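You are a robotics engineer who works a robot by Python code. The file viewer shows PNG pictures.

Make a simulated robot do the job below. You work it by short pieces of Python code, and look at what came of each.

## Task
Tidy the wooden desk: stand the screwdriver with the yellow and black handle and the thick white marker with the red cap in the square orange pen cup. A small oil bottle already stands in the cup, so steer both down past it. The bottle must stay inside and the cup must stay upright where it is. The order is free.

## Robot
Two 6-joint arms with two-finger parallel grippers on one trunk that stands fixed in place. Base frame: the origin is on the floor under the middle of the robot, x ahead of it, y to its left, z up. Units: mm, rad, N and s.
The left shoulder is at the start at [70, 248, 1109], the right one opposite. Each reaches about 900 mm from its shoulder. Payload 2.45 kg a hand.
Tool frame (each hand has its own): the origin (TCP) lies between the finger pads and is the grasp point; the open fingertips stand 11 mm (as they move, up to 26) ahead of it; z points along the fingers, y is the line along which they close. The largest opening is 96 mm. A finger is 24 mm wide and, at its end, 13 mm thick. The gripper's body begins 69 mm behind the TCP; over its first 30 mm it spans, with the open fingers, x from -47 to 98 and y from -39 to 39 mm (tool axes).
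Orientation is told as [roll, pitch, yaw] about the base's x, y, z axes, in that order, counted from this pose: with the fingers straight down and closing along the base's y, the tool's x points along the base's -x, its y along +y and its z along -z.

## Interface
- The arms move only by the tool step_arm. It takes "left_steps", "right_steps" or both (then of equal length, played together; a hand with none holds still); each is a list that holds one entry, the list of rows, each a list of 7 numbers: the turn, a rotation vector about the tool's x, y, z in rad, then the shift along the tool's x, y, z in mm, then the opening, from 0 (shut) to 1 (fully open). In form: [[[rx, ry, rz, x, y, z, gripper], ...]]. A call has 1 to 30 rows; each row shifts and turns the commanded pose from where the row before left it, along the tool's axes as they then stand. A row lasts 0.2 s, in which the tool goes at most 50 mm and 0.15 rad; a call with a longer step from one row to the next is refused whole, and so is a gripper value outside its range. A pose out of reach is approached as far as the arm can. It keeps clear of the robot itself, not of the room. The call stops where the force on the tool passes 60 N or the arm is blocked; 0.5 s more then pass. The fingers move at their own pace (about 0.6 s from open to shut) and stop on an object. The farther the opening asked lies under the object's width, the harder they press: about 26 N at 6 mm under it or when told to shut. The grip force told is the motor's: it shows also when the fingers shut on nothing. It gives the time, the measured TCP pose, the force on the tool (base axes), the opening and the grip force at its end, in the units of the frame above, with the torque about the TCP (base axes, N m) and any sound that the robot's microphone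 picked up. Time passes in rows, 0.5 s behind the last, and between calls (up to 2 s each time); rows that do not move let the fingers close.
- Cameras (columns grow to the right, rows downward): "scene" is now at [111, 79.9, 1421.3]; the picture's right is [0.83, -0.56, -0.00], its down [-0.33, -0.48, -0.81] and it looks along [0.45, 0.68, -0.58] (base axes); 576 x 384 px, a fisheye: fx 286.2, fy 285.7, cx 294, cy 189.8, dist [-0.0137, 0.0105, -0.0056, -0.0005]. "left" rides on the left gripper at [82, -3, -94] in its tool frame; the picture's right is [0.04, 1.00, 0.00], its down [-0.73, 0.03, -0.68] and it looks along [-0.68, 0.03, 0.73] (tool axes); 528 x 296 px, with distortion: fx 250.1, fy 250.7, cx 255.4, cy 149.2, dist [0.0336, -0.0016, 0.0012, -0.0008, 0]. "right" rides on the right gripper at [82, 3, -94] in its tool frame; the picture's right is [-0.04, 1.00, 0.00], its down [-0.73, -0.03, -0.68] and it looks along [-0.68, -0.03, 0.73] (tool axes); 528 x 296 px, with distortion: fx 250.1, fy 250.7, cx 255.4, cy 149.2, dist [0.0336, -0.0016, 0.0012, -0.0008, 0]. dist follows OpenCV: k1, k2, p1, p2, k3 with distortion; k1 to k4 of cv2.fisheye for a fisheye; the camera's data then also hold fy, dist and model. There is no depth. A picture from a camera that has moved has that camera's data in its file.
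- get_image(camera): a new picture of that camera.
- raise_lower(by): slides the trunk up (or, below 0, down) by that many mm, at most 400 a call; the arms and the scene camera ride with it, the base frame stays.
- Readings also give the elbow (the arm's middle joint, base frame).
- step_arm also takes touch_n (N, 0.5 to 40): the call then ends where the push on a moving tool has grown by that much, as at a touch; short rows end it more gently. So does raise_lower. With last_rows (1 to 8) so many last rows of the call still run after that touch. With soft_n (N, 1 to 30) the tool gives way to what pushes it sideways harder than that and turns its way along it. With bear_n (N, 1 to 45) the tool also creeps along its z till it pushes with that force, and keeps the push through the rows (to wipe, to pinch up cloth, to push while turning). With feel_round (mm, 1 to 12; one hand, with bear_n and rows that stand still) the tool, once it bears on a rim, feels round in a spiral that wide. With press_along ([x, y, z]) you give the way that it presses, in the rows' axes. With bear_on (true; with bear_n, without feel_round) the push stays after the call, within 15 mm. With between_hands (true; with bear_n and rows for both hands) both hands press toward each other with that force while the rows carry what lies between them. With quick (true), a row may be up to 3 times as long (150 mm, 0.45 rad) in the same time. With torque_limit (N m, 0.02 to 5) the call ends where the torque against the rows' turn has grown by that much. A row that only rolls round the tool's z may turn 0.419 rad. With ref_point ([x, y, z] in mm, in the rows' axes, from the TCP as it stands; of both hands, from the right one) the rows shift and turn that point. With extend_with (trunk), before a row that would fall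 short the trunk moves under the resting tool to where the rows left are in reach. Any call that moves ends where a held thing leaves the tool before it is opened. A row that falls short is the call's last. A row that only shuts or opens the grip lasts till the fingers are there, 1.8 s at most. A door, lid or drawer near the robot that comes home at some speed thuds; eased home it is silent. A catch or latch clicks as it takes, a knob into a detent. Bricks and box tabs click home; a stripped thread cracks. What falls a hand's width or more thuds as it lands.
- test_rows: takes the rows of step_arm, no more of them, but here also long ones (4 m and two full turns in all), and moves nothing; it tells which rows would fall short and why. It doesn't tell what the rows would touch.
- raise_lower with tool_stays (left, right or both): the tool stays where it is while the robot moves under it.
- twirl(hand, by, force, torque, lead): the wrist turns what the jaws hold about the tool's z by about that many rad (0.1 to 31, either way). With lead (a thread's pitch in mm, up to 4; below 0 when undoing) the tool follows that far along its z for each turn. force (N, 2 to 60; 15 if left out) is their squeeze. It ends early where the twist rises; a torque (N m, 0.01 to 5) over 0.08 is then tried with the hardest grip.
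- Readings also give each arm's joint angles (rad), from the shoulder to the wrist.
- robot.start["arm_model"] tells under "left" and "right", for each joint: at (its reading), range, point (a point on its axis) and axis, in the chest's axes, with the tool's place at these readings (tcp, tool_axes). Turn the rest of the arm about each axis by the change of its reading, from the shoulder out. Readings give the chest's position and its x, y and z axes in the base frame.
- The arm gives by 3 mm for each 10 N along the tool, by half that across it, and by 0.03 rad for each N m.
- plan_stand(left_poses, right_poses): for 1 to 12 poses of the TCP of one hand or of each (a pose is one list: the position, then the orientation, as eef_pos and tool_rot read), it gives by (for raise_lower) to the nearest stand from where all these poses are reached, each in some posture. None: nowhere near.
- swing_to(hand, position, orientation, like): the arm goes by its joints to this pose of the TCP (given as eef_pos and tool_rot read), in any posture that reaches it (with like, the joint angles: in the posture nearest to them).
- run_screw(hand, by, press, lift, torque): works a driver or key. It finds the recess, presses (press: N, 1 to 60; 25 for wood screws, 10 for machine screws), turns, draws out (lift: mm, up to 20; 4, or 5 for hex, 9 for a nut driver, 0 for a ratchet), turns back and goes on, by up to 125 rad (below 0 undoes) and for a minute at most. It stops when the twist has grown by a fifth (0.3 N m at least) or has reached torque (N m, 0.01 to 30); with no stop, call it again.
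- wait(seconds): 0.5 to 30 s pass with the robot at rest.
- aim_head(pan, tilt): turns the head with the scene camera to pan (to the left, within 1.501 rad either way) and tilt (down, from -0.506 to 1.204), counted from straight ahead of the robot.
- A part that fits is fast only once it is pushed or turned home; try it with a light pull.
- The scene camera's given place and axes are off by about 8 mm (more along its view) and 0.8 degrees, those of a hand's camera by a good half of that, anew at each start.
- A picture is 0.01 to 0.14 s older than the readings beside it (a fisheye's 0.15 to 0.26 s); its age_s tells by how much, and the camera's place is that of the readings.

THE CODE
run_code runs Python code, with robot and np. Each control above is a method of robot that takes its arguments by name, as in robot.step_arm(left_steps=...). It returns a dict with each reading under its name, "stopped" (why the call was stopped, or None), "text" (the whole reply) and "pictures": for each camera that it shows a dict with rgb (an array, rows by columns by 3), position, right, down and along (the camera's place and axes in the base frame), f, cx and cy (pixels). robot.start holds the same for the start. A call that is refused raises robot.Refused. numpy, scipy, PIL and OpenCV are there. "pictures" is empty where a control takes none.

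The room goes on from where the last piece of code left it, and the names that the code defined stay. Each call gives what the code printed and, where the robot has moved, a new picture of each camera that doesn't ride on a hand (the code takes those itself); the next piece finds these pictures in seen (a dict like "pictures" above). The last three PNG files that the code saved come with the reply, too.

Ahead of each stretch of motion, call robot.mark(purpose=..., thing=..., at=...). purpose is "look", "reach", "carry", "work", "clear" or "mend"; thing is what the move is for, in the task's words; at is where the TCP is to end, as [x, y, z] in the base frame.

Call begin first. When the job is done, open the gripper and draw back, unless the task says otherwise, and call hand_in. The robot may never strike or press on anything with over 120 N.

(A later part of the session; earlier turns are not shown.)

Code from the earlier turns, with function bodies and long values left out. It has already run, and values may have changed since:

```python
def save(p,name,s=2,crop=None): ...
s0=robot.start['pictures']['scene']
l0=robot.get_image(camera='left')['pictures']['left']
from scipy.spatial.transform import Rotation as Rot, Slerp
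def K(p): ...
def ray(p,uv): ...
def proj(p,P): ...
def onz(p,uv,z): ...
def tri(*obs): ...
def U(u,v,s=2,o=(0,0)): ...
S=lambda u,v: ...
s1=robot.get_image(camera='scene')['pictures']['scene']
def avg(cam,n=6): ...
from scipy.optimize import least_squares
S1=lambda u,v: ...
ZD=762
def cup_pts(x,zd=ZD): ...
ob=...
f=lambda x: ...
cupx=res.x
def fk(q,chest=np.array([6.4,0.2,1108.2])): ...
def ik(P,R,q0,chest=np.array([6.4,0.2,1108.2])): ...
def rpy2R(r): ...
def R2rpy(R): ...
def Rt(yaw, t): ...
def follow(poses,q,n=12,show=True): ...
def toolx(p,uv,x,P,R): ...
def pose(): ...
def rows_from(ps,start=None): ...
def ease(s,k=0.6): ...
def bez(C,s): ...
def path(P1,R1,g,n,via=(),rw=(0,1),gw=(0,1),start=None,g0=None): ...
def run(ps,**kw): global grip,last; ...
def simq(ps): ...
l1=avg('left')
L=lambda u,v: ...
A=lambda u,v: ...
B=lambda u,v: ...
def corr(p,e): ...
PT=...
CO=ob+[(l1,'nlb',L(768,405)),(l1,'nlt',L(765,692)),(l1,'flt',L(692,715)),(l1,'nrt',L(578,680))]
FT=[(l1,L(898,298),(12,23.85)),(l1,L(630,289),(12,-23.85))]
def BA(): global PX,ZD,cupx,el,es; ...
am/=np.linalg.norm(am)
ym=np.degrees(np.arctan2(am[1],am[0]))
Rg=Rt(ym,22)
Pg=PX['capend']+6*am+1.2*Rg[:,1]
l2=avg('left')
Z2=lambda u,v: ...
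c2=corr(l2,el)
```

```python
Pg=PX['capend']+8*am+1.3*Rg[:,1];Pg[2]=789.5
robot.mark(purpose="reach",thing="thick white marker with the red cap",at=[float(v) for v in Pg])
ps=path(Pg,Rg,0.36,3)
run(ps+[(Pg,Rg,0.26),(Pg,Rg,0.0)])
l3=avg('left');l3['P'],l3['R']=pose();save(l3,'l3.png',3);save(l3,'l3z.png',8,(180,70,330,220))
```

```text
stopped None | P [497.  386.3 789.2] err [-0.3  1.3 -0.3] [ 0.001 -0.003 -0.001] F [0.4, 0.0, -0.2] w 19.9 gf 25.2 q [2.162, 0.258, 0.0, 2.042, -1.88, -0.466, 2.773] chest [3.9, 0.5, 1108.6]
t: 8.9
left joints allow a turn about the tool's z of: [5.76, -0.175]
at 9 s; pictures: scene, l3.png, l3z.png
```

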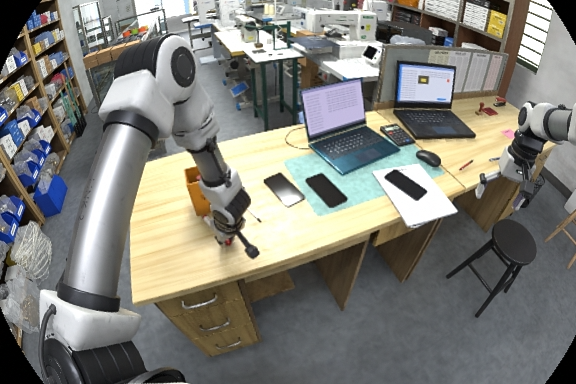

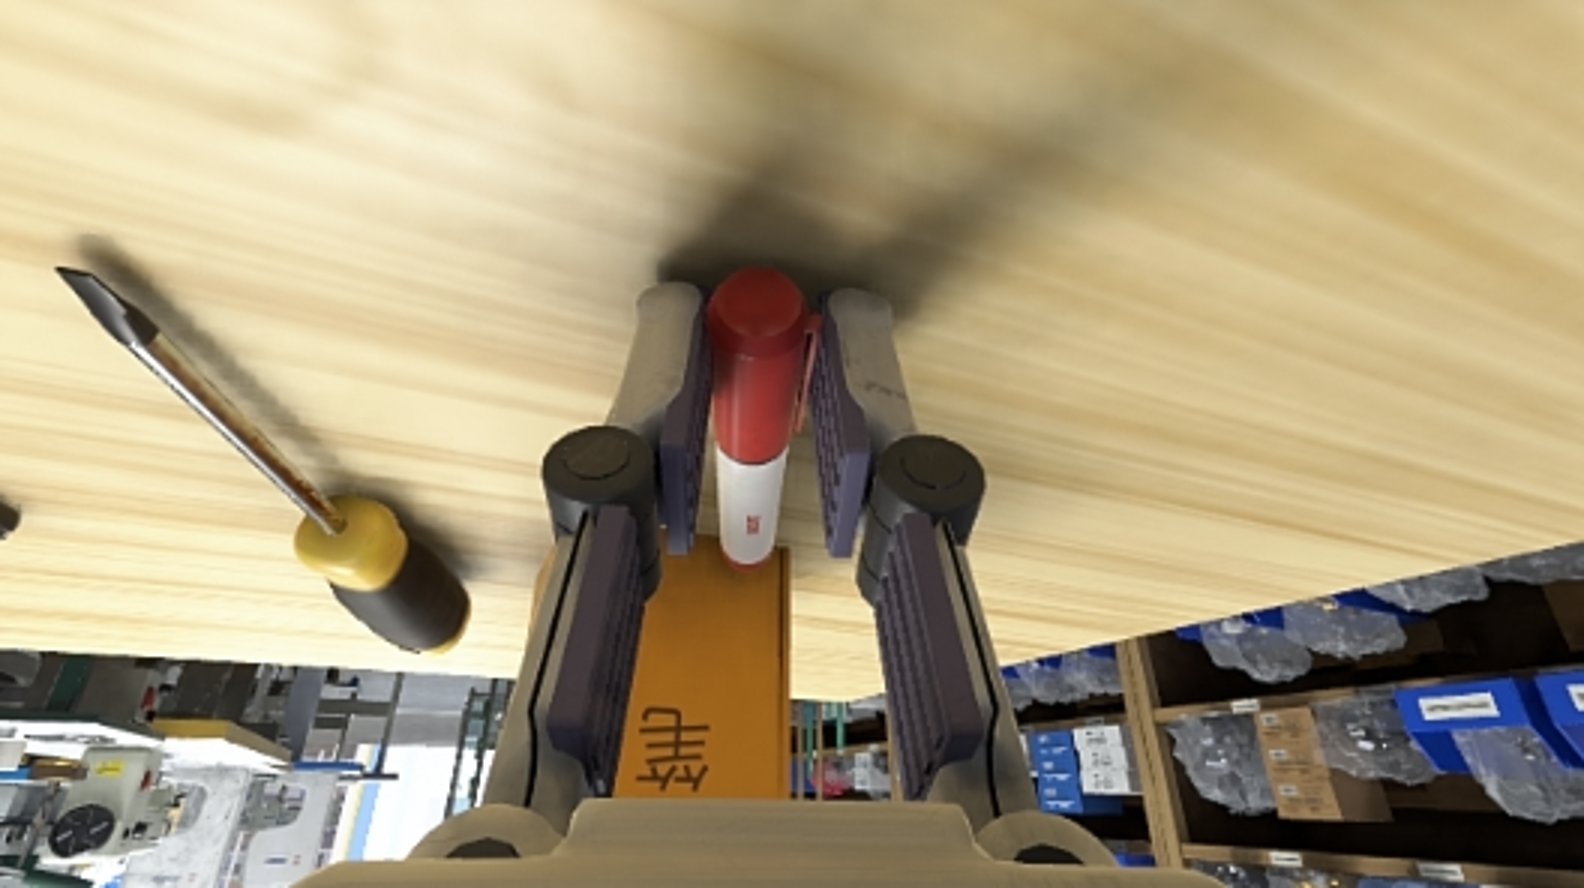

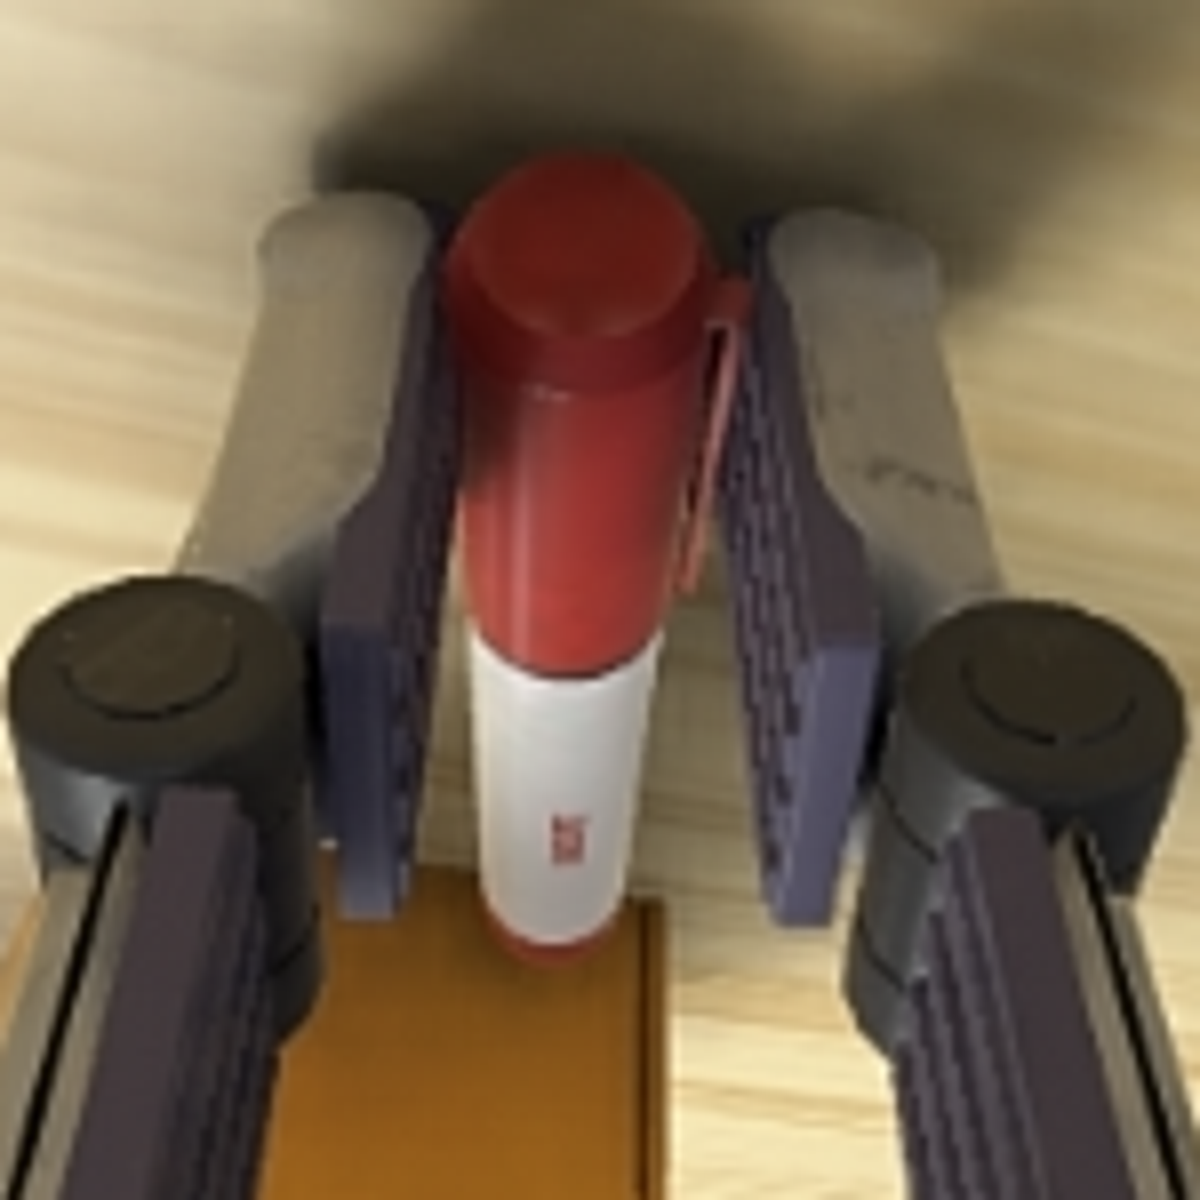

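```python
Z3=lambda u,v:U(u,v,8,(180,70))
PT['sdtip'][2].append((l3,L(72,270)));PT['neck'][2].append((l3,L(334,524)));CO.append((l3,'nlb',Z3(667,900)))
BA()
P,R=pose();c3=corr(l3,el)
top_t=R.T@(onz(c3,Z3(585,245),769.8)-P)
o,d=ray(c3,Z3(551,912));tw=P+R@top_t
ss=np.linspace(100,400,3000);tl=o+ss[:,None]*d;tl=tl[ss>180];tl=tl[np.argmin(abs(np.linalg.norm(tl-tw,axis=1)-136))]
tail_t=R.T@(tl-P);print(top_t,tail_t,tw,tl)
def cupf():
    y=cupx[2];return np.array([cupx[0],cupx[1],ZD]),np.array([np.cos(y),np.sin(y),0]),np.array([-np.sin(y),np.cos(y),0])
C,e1,e2=cupf();ez=np.array([0,0,1.])
def incup(X): return np.array([(X-C)@e1,(X-C)@e2,(X-C)[2]])
Rp=Rt(np.degrees(cupx[2])-90-5,-68)
Pp=C+25*e2+(cupx[4]+30)*ez-Rp@tail_t
ps=path(Pp,Rp,0,26,via=[P+[-10,-20,170],Pp+[-50,-90,20]],rw=(0.08,1))
for p_,R_,g in ps: print(incup(p_+R_@tail_t).round())
simq(ps)
print(max(np.linalg.norm(w[:3]) for w in rows_from(ps)[0]))
print(robot.test_rows(left_steps=rows_from(ps))['text'])
```

```text
rms 0.5789669790137711 max 2.4818204019026524 
es [-1.081  2.742 13.877 -0.113  5.265  4.694] 
el [-0.603  0.215 -0.775  3.022  2.472  1.273] 
ZD 760.0815621799441 2.6171722377402276 cup [601.448 529.713   0.742  75.863 130.315] [1.666 2.145 0.021 1.519 0.937]
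matf [899.  393.  761.5]
matn [693.6 188.1 761.4]
matr [1079.7 -201.4  761.8]
p1 [769.6 410.8 764.7]
p2 [690.  287.9 764.3]
p3 [745.2 251.7 764.9]
q1 [822.2 281.  767.5]
q2 [788.  125.4 766.6]
lap [895.9 172.6 773.5]
red [1239.2   46.6  780.7]
capend [495.2 376.9 769.9]
tail [550.9 501.5 768.9]
sdtip [604.5 335.7 764. ]
neck [654.6 432.3 771.7]
[14.641 -1.685 14.994] [-111.721   -2.251   65.253] [495.346 378.367 769.8  ] [551.255 502.33  770.814]
[-57.  13.  20.]
[-57.  13.  31.]
[-57.   9.  42.]
[-57.   5.  54.]
[-55.  -0.  66.]
[-54.  -6.  79.]
[-51. -11.  91.]
[-49. -17. 102.]
[-46. -23. 113.]
[-43. -27. 122.]
[-40. -32. 131.]
[-37. -35. 138.]
[-34. -36. 144.]
[-31. -37. 150.]
[-29. -36. 154.]
[-26. -33. 157.]
[-24. -29. 159.]
[-21. -24. 161.]
[-18. -19. 162.]
[-16. -12. 163.]
[-13.  -5. 163.]
[-10.   2. 163.]
[ -7.   9. 162.]
[ -4.  15. 162.]
[ -2.  21. 161.]
[ -0.  25. 160.]
[497. 385. 798.] [ 2.18  0.25  0.    2.03 -1.81 -0.46  2.7 ] dq 0.07 e 0.0 wr [465. 314. 990.]
[496. 384. 810.] [ 2.21  0.25  0.    2.04 -1.77 -0.46  2.66] dq 0.04 e 0.0 wr [ 464.  313. 1001.]
[496. 384. 823.] [ 2.25  0.25  0.    2.04 -1.64 -0.46  2.5 ] dq 0.17 e 0.0 wr [ 468.  314. 1016.]
[496. 383. 838.] [ 2.28  0.26  0.    2.03 -1.47 -0.47  2.28] dq 0.22 e 0.0 wr [ 474.  316. 1032.]
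[497. 383. 855.] [ 2.32  0.26  0.    2.01 -1.28 -0.5   2.02] dq 0.25 e 0.0 wr [ 483.  318. 1050.]
[498. 384. 872.] [ 2.36  0.26  0.    1.98 -1.1  -0.55  1.77] dq 0.26 e 0.0 wr [ 493.  321. 1068.]
[500. 386. 890.] [ 2.39  0.26  0.    1.94 -0.95 -0.62  1.53] dq 0.24 e 0.0 wr [ 505.  325. 1087.]
[502. 389. 908.] [ 2.41  0.26  0.    1.88 -0.82 -0.71  1.31] dq 0.22 e 0.0 wr [ 518.  329. 1105.]
[505. 393. 926.] [ 2.42  0.26  0.    1.82 -0.73 -0.82  1.12] dq 0.19 e 0.0 wr [ 534.  333. 1121.]
[509. 398. 943.] [ 2.42  0.25  0.    1.75 -0.66 -0.94  0.94] dq 0.18 e 0.0 wr [ 550.  337. 1136.]
[514. 404. 960.] [ 2.41  0.25  0.    1.67 -0.62 -1.06  0.78] dq 0.16 e 0.0 wr [ 568.  341. 1149.]
[519. 411. 976.] [ 2.39  0.24  0.    1.58 -0.6  -1.17  0.63] dq 0.15 e 0.0 wr [ 585.  346. 1160.]
[525. 419. 990.] [ 2.36  0.24  0.    1.5  -0.59 -1.29  0.48] dq 0.15 e 0.0 wr [ 603.  350. 1168.]
[ 531.  428. 1003.] [ 2.33  0.23  0.    1.41 -0.6  -1.4   0.34] dq 0.14 e 0.0 wr [ 621.  354. 1174.]
[ 538.  438. 1015.] [ 2.29  0.23  0.    1.32 -0.62 -1.5   0.19] dq 0.14 e 0.0 wr [ 637.  357. 1177.]
[ 544.  448. 1025.] [ 2.25  0.22  0.    1.23 -0.65 -1.59  0.05] dq 0.14 e 0.0 wr [ 652.  360. 1178.]
[ 551.  458. 1033.] [ 2.21  0.22  0.    1.15 -0.69 -1.67 -0.09] dq 0.14 e 0.0 wr [ 666.  363. 1176.]
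[ 558.  469. 1039.] [ 2.17  0.21  0.    1.07 -0.74 -1.73 -0.23] dq 0.14 e 0.0 wr [ 677.  366. 1173.]
[ 565.  479. 1044.] [ 2.13  0.21  0.    1.   -0.79 -1.78 -0.37] dq 0.14 e 0.0 wr [ 687.  368. 1168.]
[ 571.  489. 1048.] [ 2.09  0.21  0.    0.94 -0.85 -1.81 -0.49] dq 0.13 e 0.0 wr [ 695.  371. 1162.]
[ 577.  499. 1050.] [ 2.06  0.21  0.    0.89 -0.9  -1.83 -0.61] dq 0.12 e 0.0 wr [ 702.  373. 1156.]
[ 582.  508. 1051.] [ 2.03  0.21  0.    0.85 -0.95 -1.84 -0.72] dq 0.11 e 0.0 wr [ 706.  375. 1149.]
[ 587.  516. 1051.] [ 2.    0.21  0.    0.82 -1.   -1.85 -0.81] dq 0.09 e 0.0 wr [ 710.  377. 1142.]
[ 592.  524. 1050.] [ 1.98  0.21  0.    0.8  -1.04 -1.84 -0.89] dq 0.08 e 0.0 wr [ 712.  379. 1136.]
[ 595.  530. 1049.] [ 1.97  0.22  0.    0.79 -1.07 -1.84 -0.95] dq 0.06 e 0.0 wr [ 713.  381. 1130.]
[ 598.  535. 1048.] [ 1.96  0.22  0.    0.78 -1.1  -1.83 -1.  ] dq 0.05 e 0.0 wr [ 714.  383. 1126.]
0.13041109402971288
every row is in reach
at 9 s; pictures: scene
```

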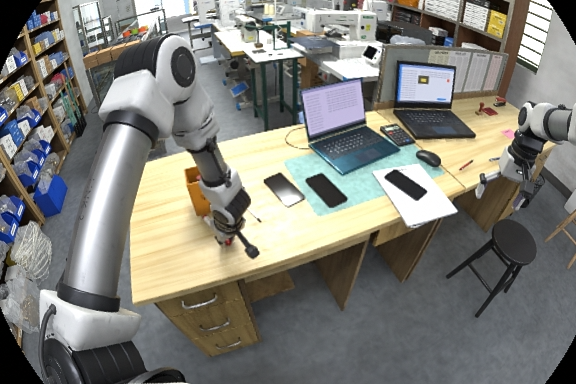

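```python
def W(a,b,c): return C+a*e1+b*e2+c*ez
def ptpath(pt,X1,R1,g,n,via=(),**kw):
    P,R=pose()
    return [(X-Rr@pt,Rr,gg) for X,Rr,gg in path(X1,R1,g,n,via,start=(P+R@pt,R),**kw)]
def dcup(X):
    a=incup(X);h=cupx[3]/2
    return np.linalg.norm([max(abs(a[0])-h,0),max(abs(a[1])-h,0),max(a[2]-cupx[4],0)])
ps=ptpath(tail_t,W(0,25,cupx[4]+30),Rp,0,24,via=[W(-80,0,130),W(-85,-40,195)],rw=(0.06,1))
cl=[min(dcup(p_+R_@(tail_t*s+top_t*(1-s))) for s in np.linspace(0,1,8)) for p_,R_,g in ps];print(np.round(cl))
mr=max(np.linalg.norm(w[:3]) for w in rows_from(ps)[0]);tt=robot.test_rows(left_steps=rows_from(ps))['text'];print(mr,tt)
if min(cl)>19 and mr<0.15 and 'every row' in tt:
    robot.mark(purpose="carry",thing="thick white marker with the red cap",at=[float(v) for v in ps[-1][0]])
    run(ps)
    l4=avg('left');l4['P'],l4['R']=pose();save(l4,'l4.png',3);save(l4,'l4z.png',8,(185,140,315,280))
    s4=avg('scene');save(s4,'s4.png',7,(150,100,290,250))
```

```text
[19. 21. 23. 25. 27. 29. 31. 32. 33. 33. 33. 33. 35. 37. 38. 39. 39. 39. 39. 38. 36. 34. 32. 30.]
0.13837116449534168 every row is in reach
at 9 s; pictures: scene
```

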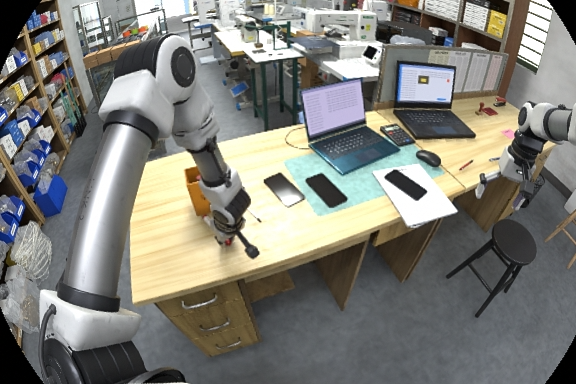

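```python
robot.mark(purpose="carry",thing="thick white marker with the red cap",at=[float(v) for v in ps[-1][0]])
run(ps)
l4=avg('left');l4['P'],l4['R']=pose();save(l4,'l4.png',3);save(l4,'l4z.png',8,(185,140,315,280))
s4=avg('scene');save(s4,'s4.png',7,(150,100,290,250))
```

```text
stopped None | P [ 598.7  533.5 1048.8] err [ 1.  -1.2  0.4] [-0.     0.001 -0.003] F [-0.4, 0.7, 0.9] w 19.9 gf 25.8 q [1.991, 0.22, 0.0, 0.841, -1.1, -1.817, -0.969] chest [6.5, 0.8, 1108.9]
t: 14.6
left joints allow a turn about the tool's z of: [1.92, -3.84]
at 15 s; pictures: scene, l4.png, l4z.png, s4.png
```

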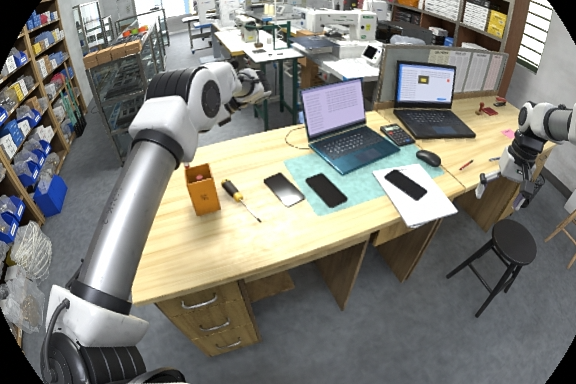

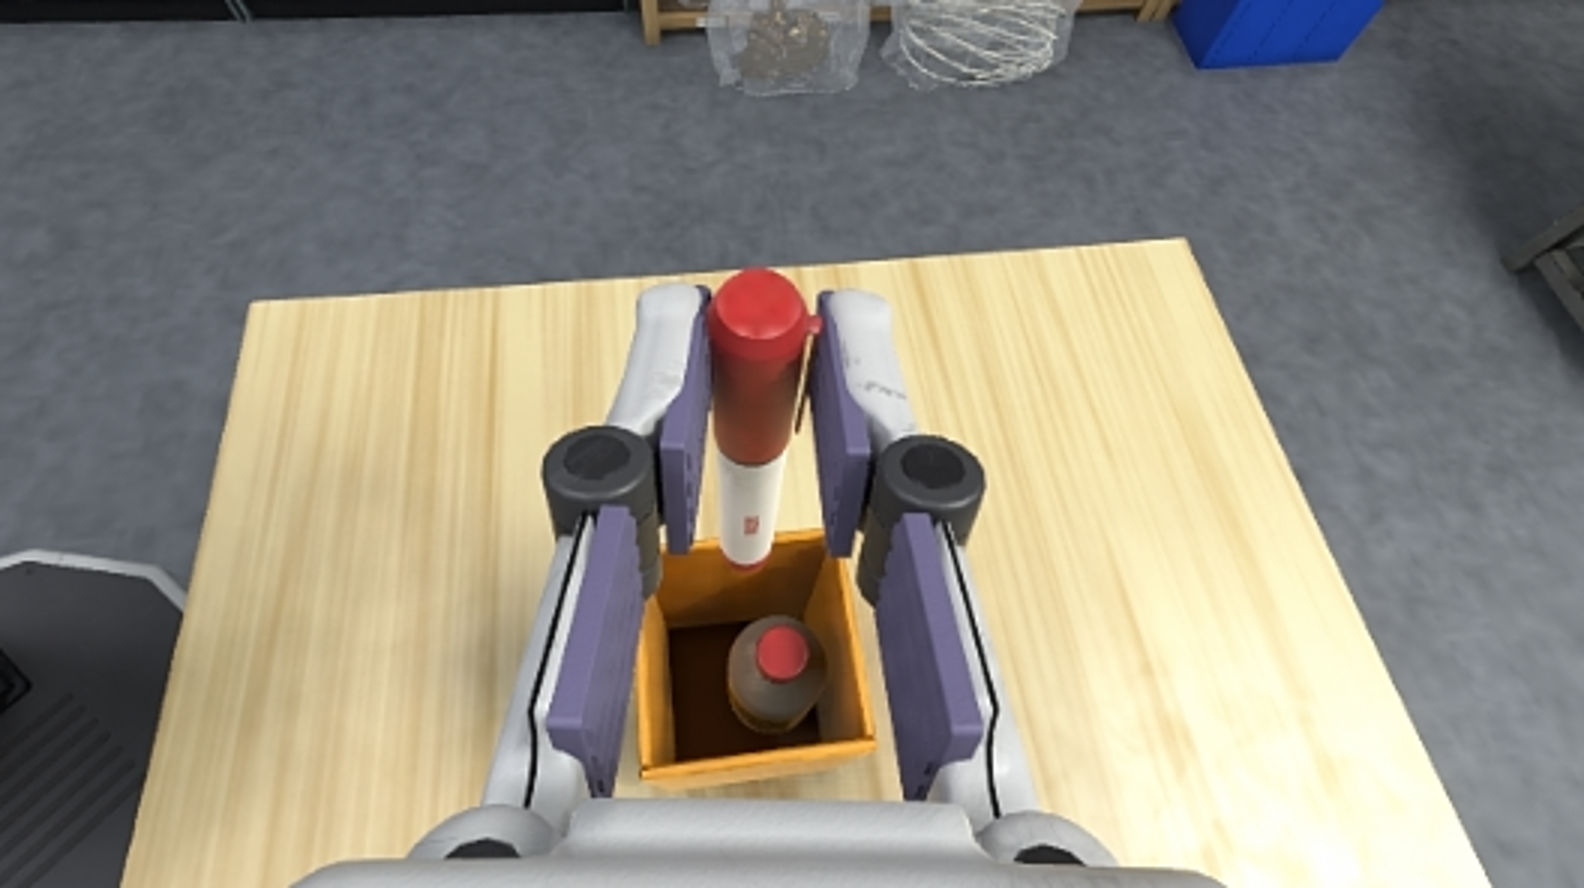

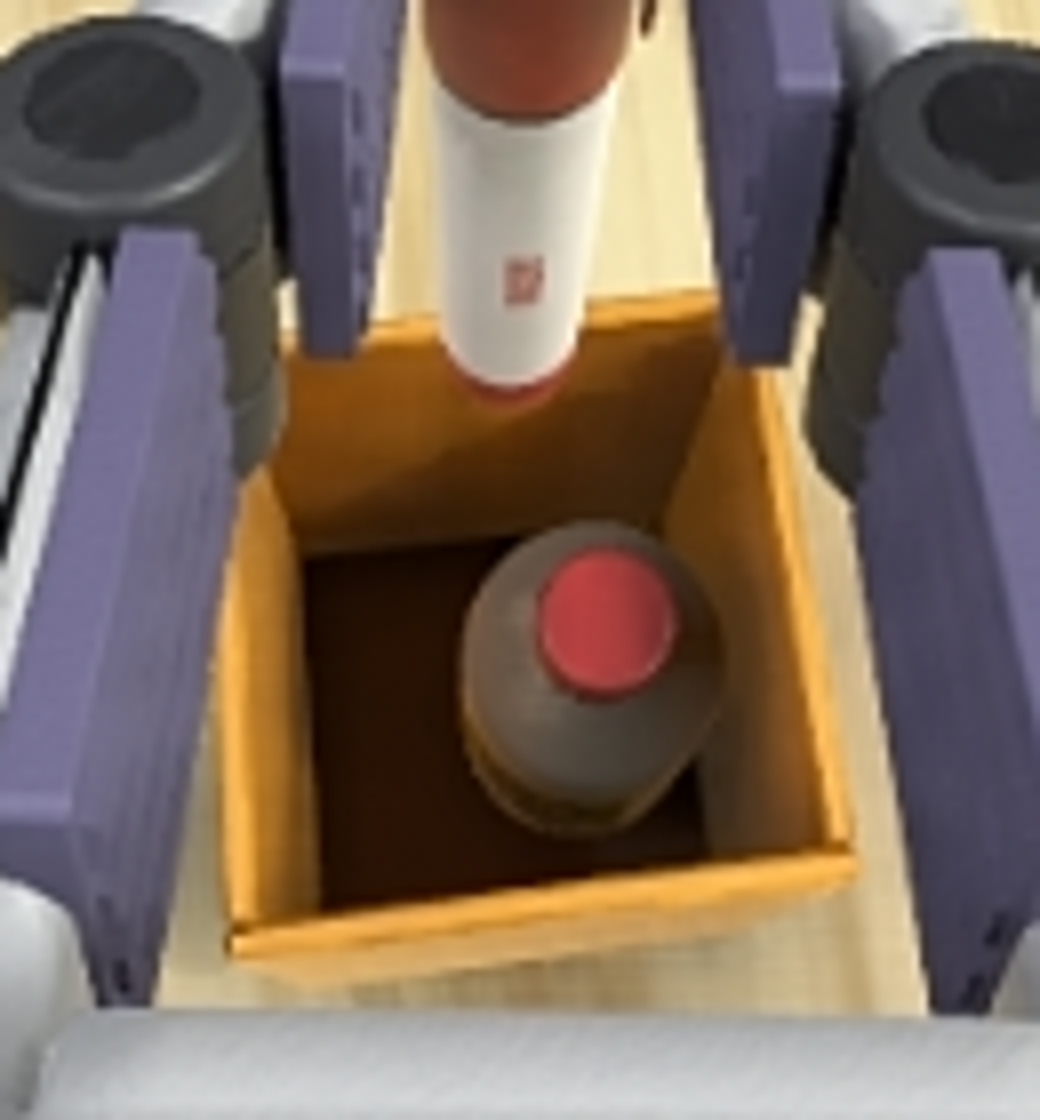

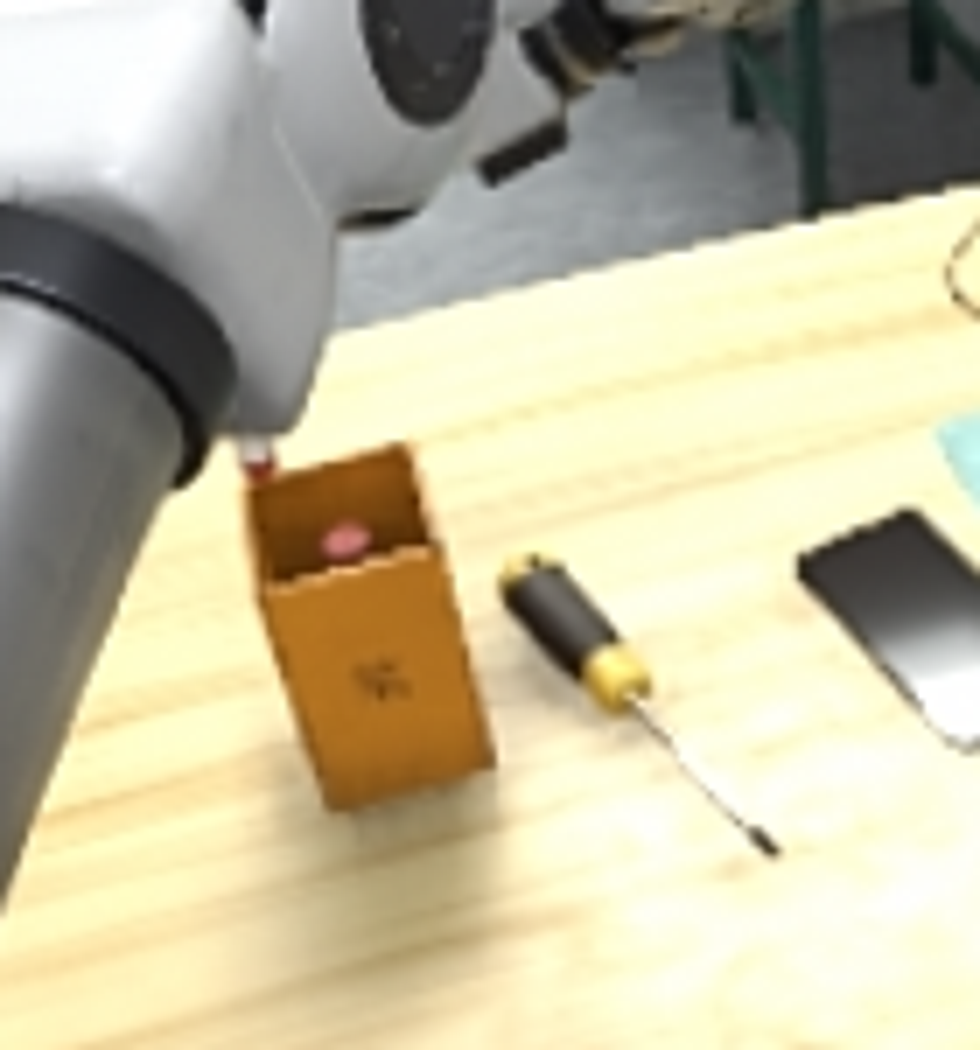

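```python
Z4=lambda u,v:U(u,v,8,(185,140));S4=lambda u,v:U(u,v,7,(150,100))
CO+= [(l4,'nrt',Z4(226,957)),(l4,'frt',Z4(857,877)),(l4,'nrb',Z4(303,988))]
PT['bcap']=(105,50,[(l4,Z4(607,620)),(s1,S1(325,215))])
BA();C,e1,e2=cupf();c4=corr(l4,el);H=cupx[4]
for n,uv,h in [('in nr',(253,922),H),('in fr',(826,850),H),('in left wall',(420,340),H),('in left wall',(650,318),H),('out left',(650,295),H),('in far',(757,380),H),('out far',(776,380),H),('in near',(245,650),H),('out near',(220,650),H),('floor nl',(302,559),4),('floor n',(322,905),4),('floor f',(708,860),4),('bot L',(460,670),75),('bot R',(727,650),75),('bot T',(595,520),75),('bot B',(570,838),4),('cap L',(538,622),105),('cap R',(677,618),105)]:
    print(n,incup(onz(c4,Z4(*uv),ZD+h)).round(1))
X,e_=tri((c4,Z4(509,354)),(corr(s4,es),S4(260,468)));print('tail',incup(X),e_,incup(l4['P']+l4['R']@tail_t),'top',incup(l4['P']+l4['R']@top_t),'cam',incup(c4['position']))
```

```text
rms 0.6856777621635696 max 5.16548802667419 
es [ 0.432  2.962 13.149  0.954  3.312  3.505] 
el [-0.785  1.366 -1.614  4.081  4.797 -0.933] 
ZD 761.8336277243312 1.6425510390005118 cup [600.817 529.071   0.768  77.377 129.922] [0.767 1.399 0.015 0.877 0.87 ]
matf [898.  393.5 763.3]
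matn [693.6 188.3 763.1]
matr [1080.  -199.3  763.4]
p1 [768.9 411.1 766.3]
p2 [689.7 288.  766. ]
p3 [744.9 252.  766.6]
q1 [821.7 281.5 769.2]
q2 [788.1 126.  768.2]
lap [896.  173.4 774.7]
red [1240.7   48.2  781.1]
capend [494.7 376.2 771.6]
tail [550.  500.7 770.5]
sdtip [604.2 335.6 765.6]
neck [654.1 432.4 773. ]
bcap [610.2 538.7 868. ]
in nr [-35.9 -35.5 129.9]
in fr [ 36.1 -34.4 129.9]
in left wall [-10.4  36.8 129.9]
in left wall [ 22.2  37.2 129.9]
out left [ 22.6  40.6 129.9]
in far [ 36.1  26.9 129.9]
out far [ 38.7  26.7 129.9]
in near [-35.9  -3.  129.9]
out near [-39.2  -2.7 129.9]
floor nl [-36.7  36.    4. ]
floor n [-35.7 -26.3   4. ]
floor f [ 35.3 -25.7   4. ]
bot L [-8.   0.7 75. ]
bot R [34.3 -0.3 75. ]
bot T [15.6 22.1 75. ]
bot B [ 10.3 -19.5   4. ]
cap L [  3.5   1.4 105. ]
cap R [ 23.6   0.1 105. ]
tail [  0.63   24.767 161.387] [1.0, 1.0] [  1.388  23.476 158.941] top [  2.134  24.106 294.929] cam [ -9.59  -52.024 399.911]
at 15 s; pictures: none, as the robot has not moved
```

```python
def align(R,ax_t,ax_w):
    a=R@ax_t;a/=np.linalg.norm(a);b=ax_w/np.linalg.norm(ax_w);v=np.cross(a,b)
    return Rot.from_rotvec(v/np.linalg.norm(v)*np.arctan2(np.linalg.norm(v),a@b)).as_matrix()@R
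Ri=align(pose()[1],top_t-tail_t,-1.5*e1+16*e2+135*ez)
low=min((Ri@np.array([-12,y,26]))[2] for y in(-24,24))-(Ri@tail_t)[2];hz=H+3-low;print('tail end height',hz)
Pend=W(-21,9.5,hz)-Ri@tail_t
robot.mark(purpose="carry",thing="thick white marker with the red cap",at=[float(v) for v in Pend])
ps=ptpath(tail_t,W(-21,15,95),Ri,0,7,via=[W(-21,17,152),W(-21,16,135)],rw=(0,0.8))
for p_,R_,g in ps: print(incup(p_+R_@tail_t).round())
run(ps)
l5=avg('left');l5['P'],l5['R']=pose();save(l5,'l5z.png',7,(185,110,345,280))
s5=avg('scene');save(s5,'s5.png',7,(150,100,290,250))
print(incup(l5['P']+l5['R']@tail_t),incup(l5['P']+l5['R']@top_t))
```

```text
tail end height 27.18523476175214
[ -4.  22. 157.]
[-11.  20. 152.]
[-16.  18. 145.]
[-19.  17. 133.]
[-21.  16. 119.]
[-21.  15. 105.]
[-21.  15.  95.]
stopped None | P [574.8 520.  984.7] err [-2.  -0.9 -1.5] [ 0.001 -0.     0.   ] F [0.0, 0.6, -0.2] w 19.9 gf 25.4 q [2.033, 0.23, 0.0, 1.08, -1.007, -1.637, -0.754] chest [6.2, 0.8, 1108.9]
t: 16.6
left joints allow a turn about the tool's z of: [2.094, -3.665]
[-22.964  15.821  93.552] [-24.575  31.77  228.595]
at 17 s; pictures: scene, l5z.png, s5.png
```

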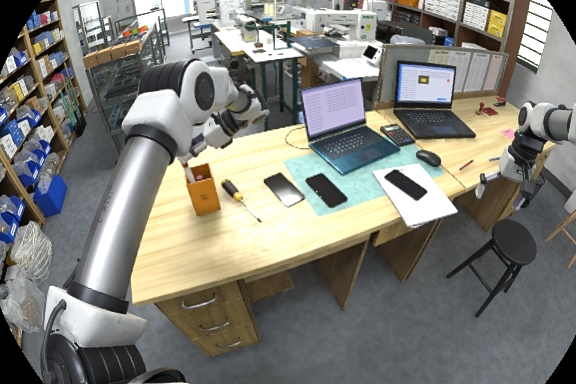

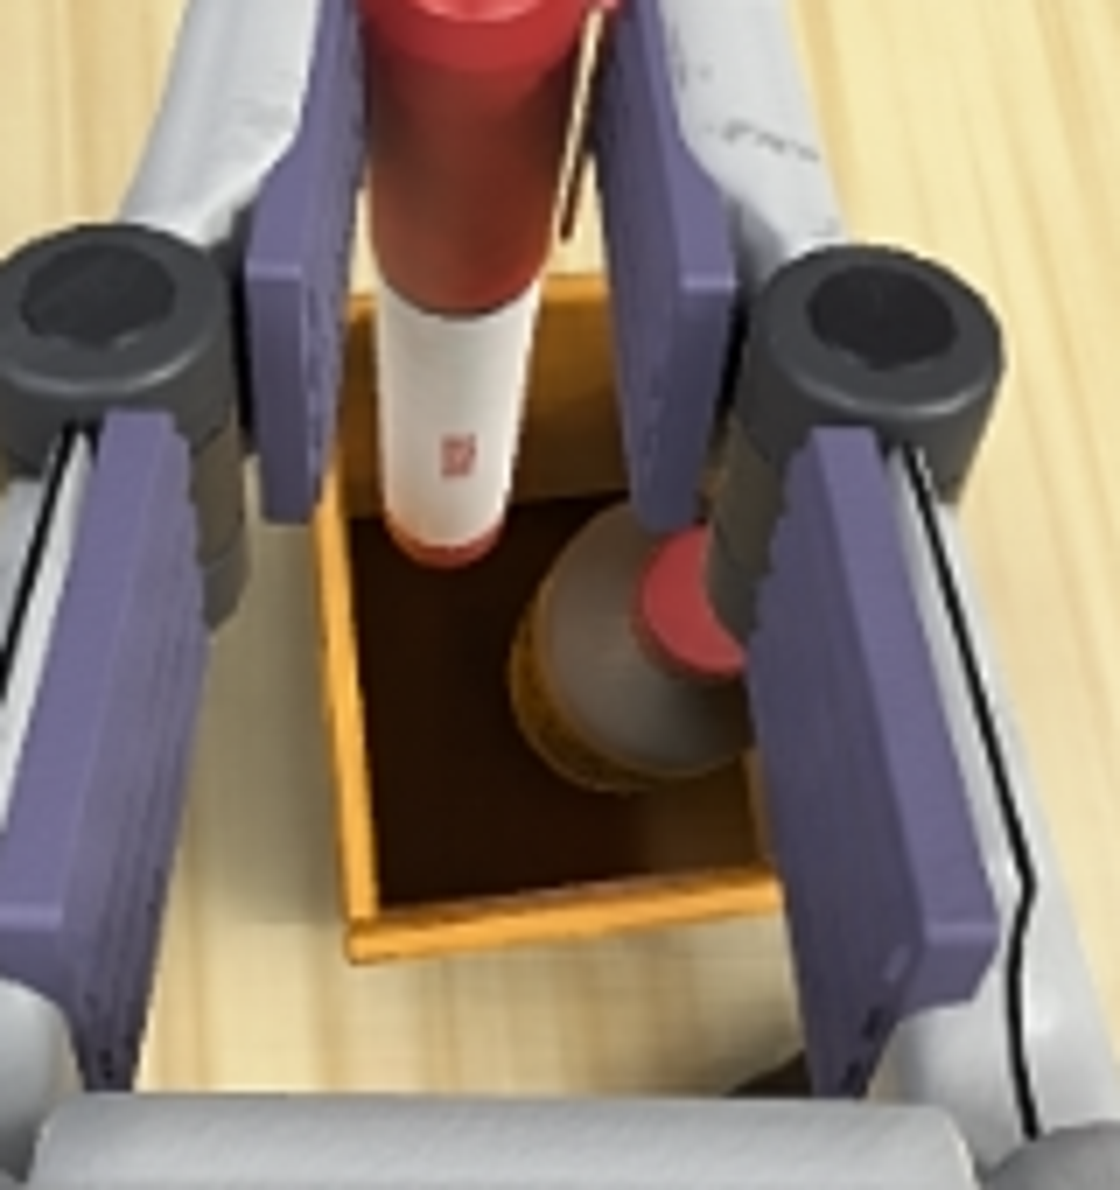

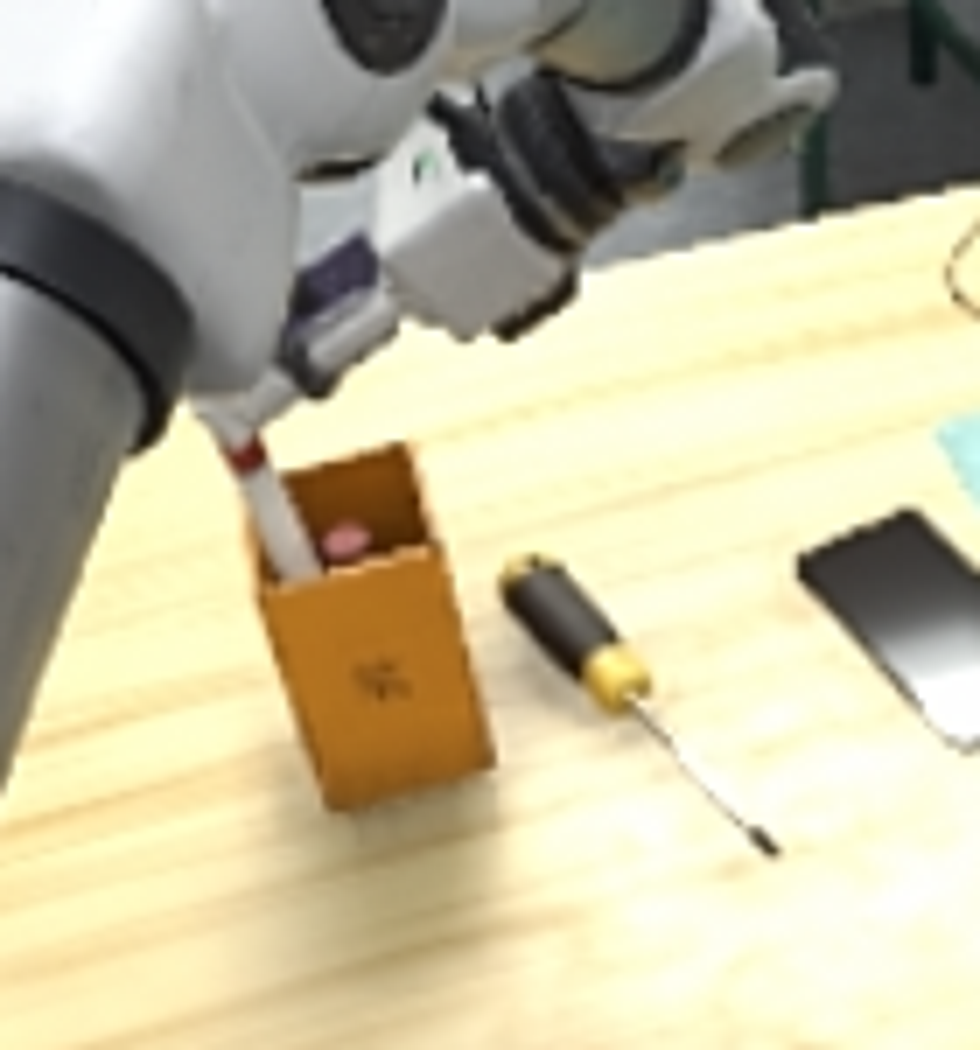

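```python
Pend=W(-20.5,9.5,hz)-Ri@tail_t
run(path(Pend,Ri,0,7))
l6=avg('left');l6['P'],l6['R']=pose();save(l6,'l6.png',3)
s6=avg('scene');save(s6,'s6.png',7,(150,100,290,250))
print(incup(l6['P']+l6['R']@tail_t),incup(l6['P']+l6['R']@top_t),incup(l6['P']+l6['R']@[-12,-15,25.5]))
```

```text
stopped None | P [583.8 518.1 919. ] err [2.8 0.8 0.7] [ 0.001 -0.     0.   ] F [-0.6, 0.5, -0.6] w 19.9 gf 26.2 q [1.887, 0.215, 0.0, 0.993, -0.977, -1.588, -0.717] chest [6.4, 0.8, 1108.9]
t: 18.4
left joints allow a turn about the tool's z of: [2.269, -3.665]
[-17.81    8.202  27.852] [-19.42   24.152 162.895] [-32.196  22.206 134.079]
at 18 s; pictures: scene, l6.png, s6.png
```

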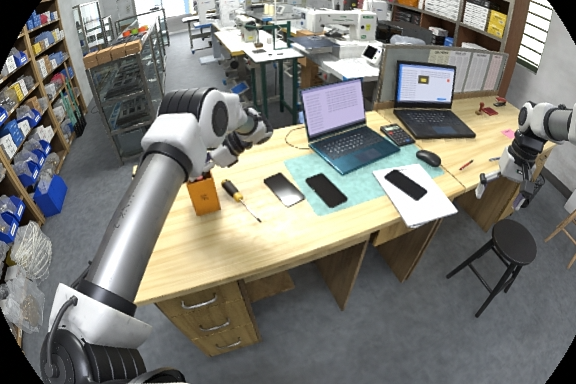

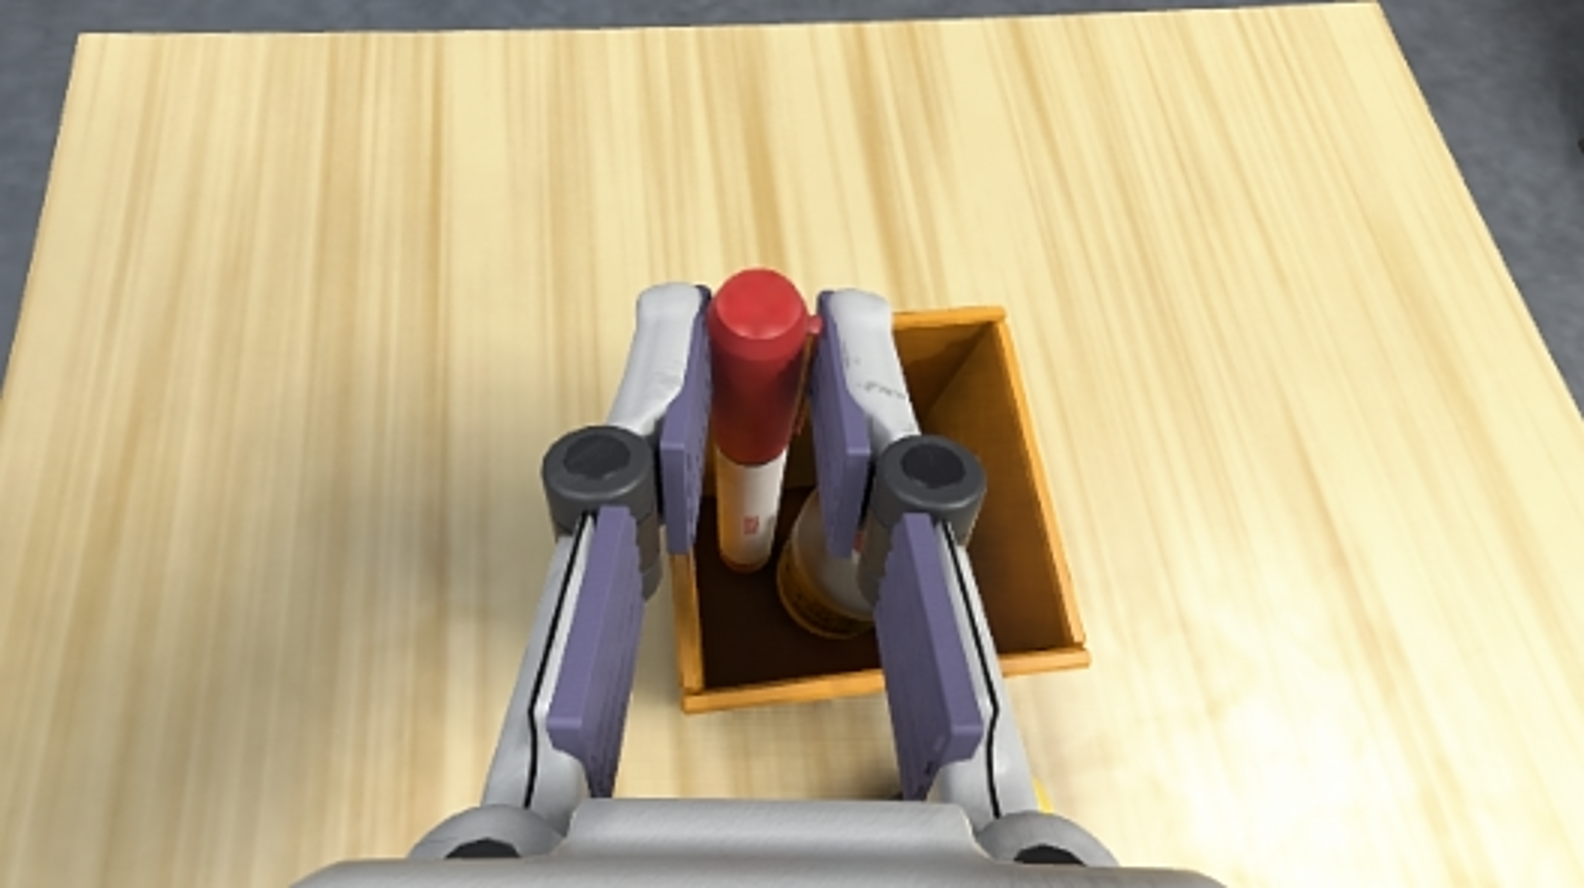

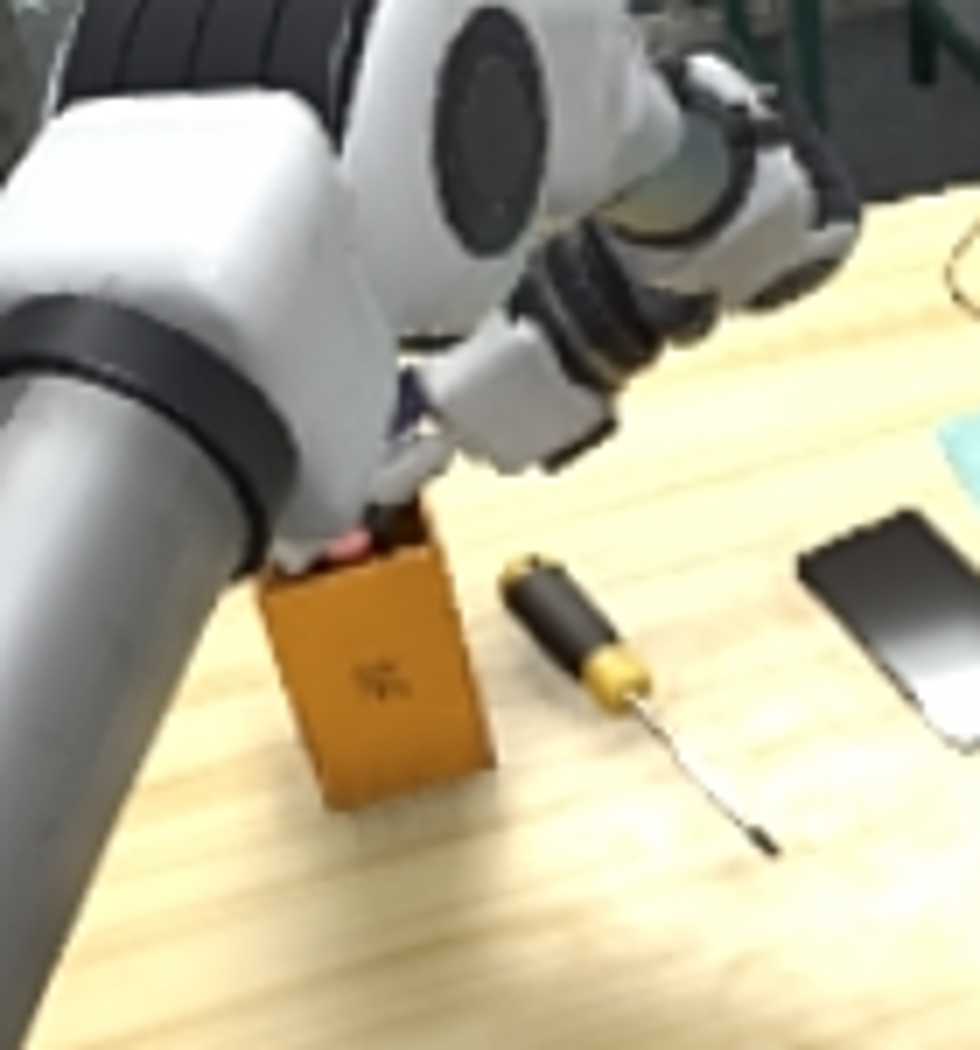

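```python
P,R=pose()
robot.mark(purpose="clear",thing="thick white marker with the red cap",at=[float(v) for v in P])
run([(P,R,0.29)])
l7=avg('left');l7['P'],l7['R']=pose();save(l7,'l7.png',3)
CO+=[(l6,'nrt',L(683,712)),(l6,'frt',L(1091,665)),(l6,'flt',L(1003,306))]
BA();C,e1,e2=cupf();H=cupx[4]
save(l0,'a.png',10,(395,0,505,65));save(l3,'b.png',7,(10,80,175,225))
```

```text
stopped None | P [582.9 517.4 921.2] err [-0.9 -0.7  2.2] [-0.001 -0.001  0.   ] F [-0.6, 0.1, 0.3] w 27.9 gf 0.1 q [1.89, 0.215, 0.0, 0.998, -0.977, -1.588, -0.717] chest [6.3, 0.7, 1108.9]
t: 18.9
left joints allow a turn about the tool's z of: [2.269, -3.665]
rms 0.7486824832189695 max 6.357317737425525 
es [ 0.975  3.059 12.927  1.306  2.525  3.085] 
el [-1.053  0.925 -1.424  2.578  6.466 -1.854] 
ZD 761.8137269526812 1.249080187637702 cup [601.028 529.718   0.781  78.066 130.014] [0.435 1.098 0.006 0.623 0.812]
matf [898.2 394.  763.3]
matn [693.9 188.5 763.1]
matr [1081.2 -198.7  763.3]
p1 [768.9 411.7 766.2]
p2 [689.9 288.1 766. ]
p3 [745.1 252.2 766.6]
q1 [821.9 281.8 769.2]
q2 [788.5 126.4 768.1]
lap [896.5 173.9 774.6]
red [1242.4   48.9  780.8]
capend [494.8 376.2 771.5]
tail [549.9 501.  770.5]
sdtip [604.3 335.9 765.4]
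neck [654.3 433.  772.8]
bcap [610.3 538.9 867.9]
at 19 s; pictures: scene, l7.png, a.png, b.png
```

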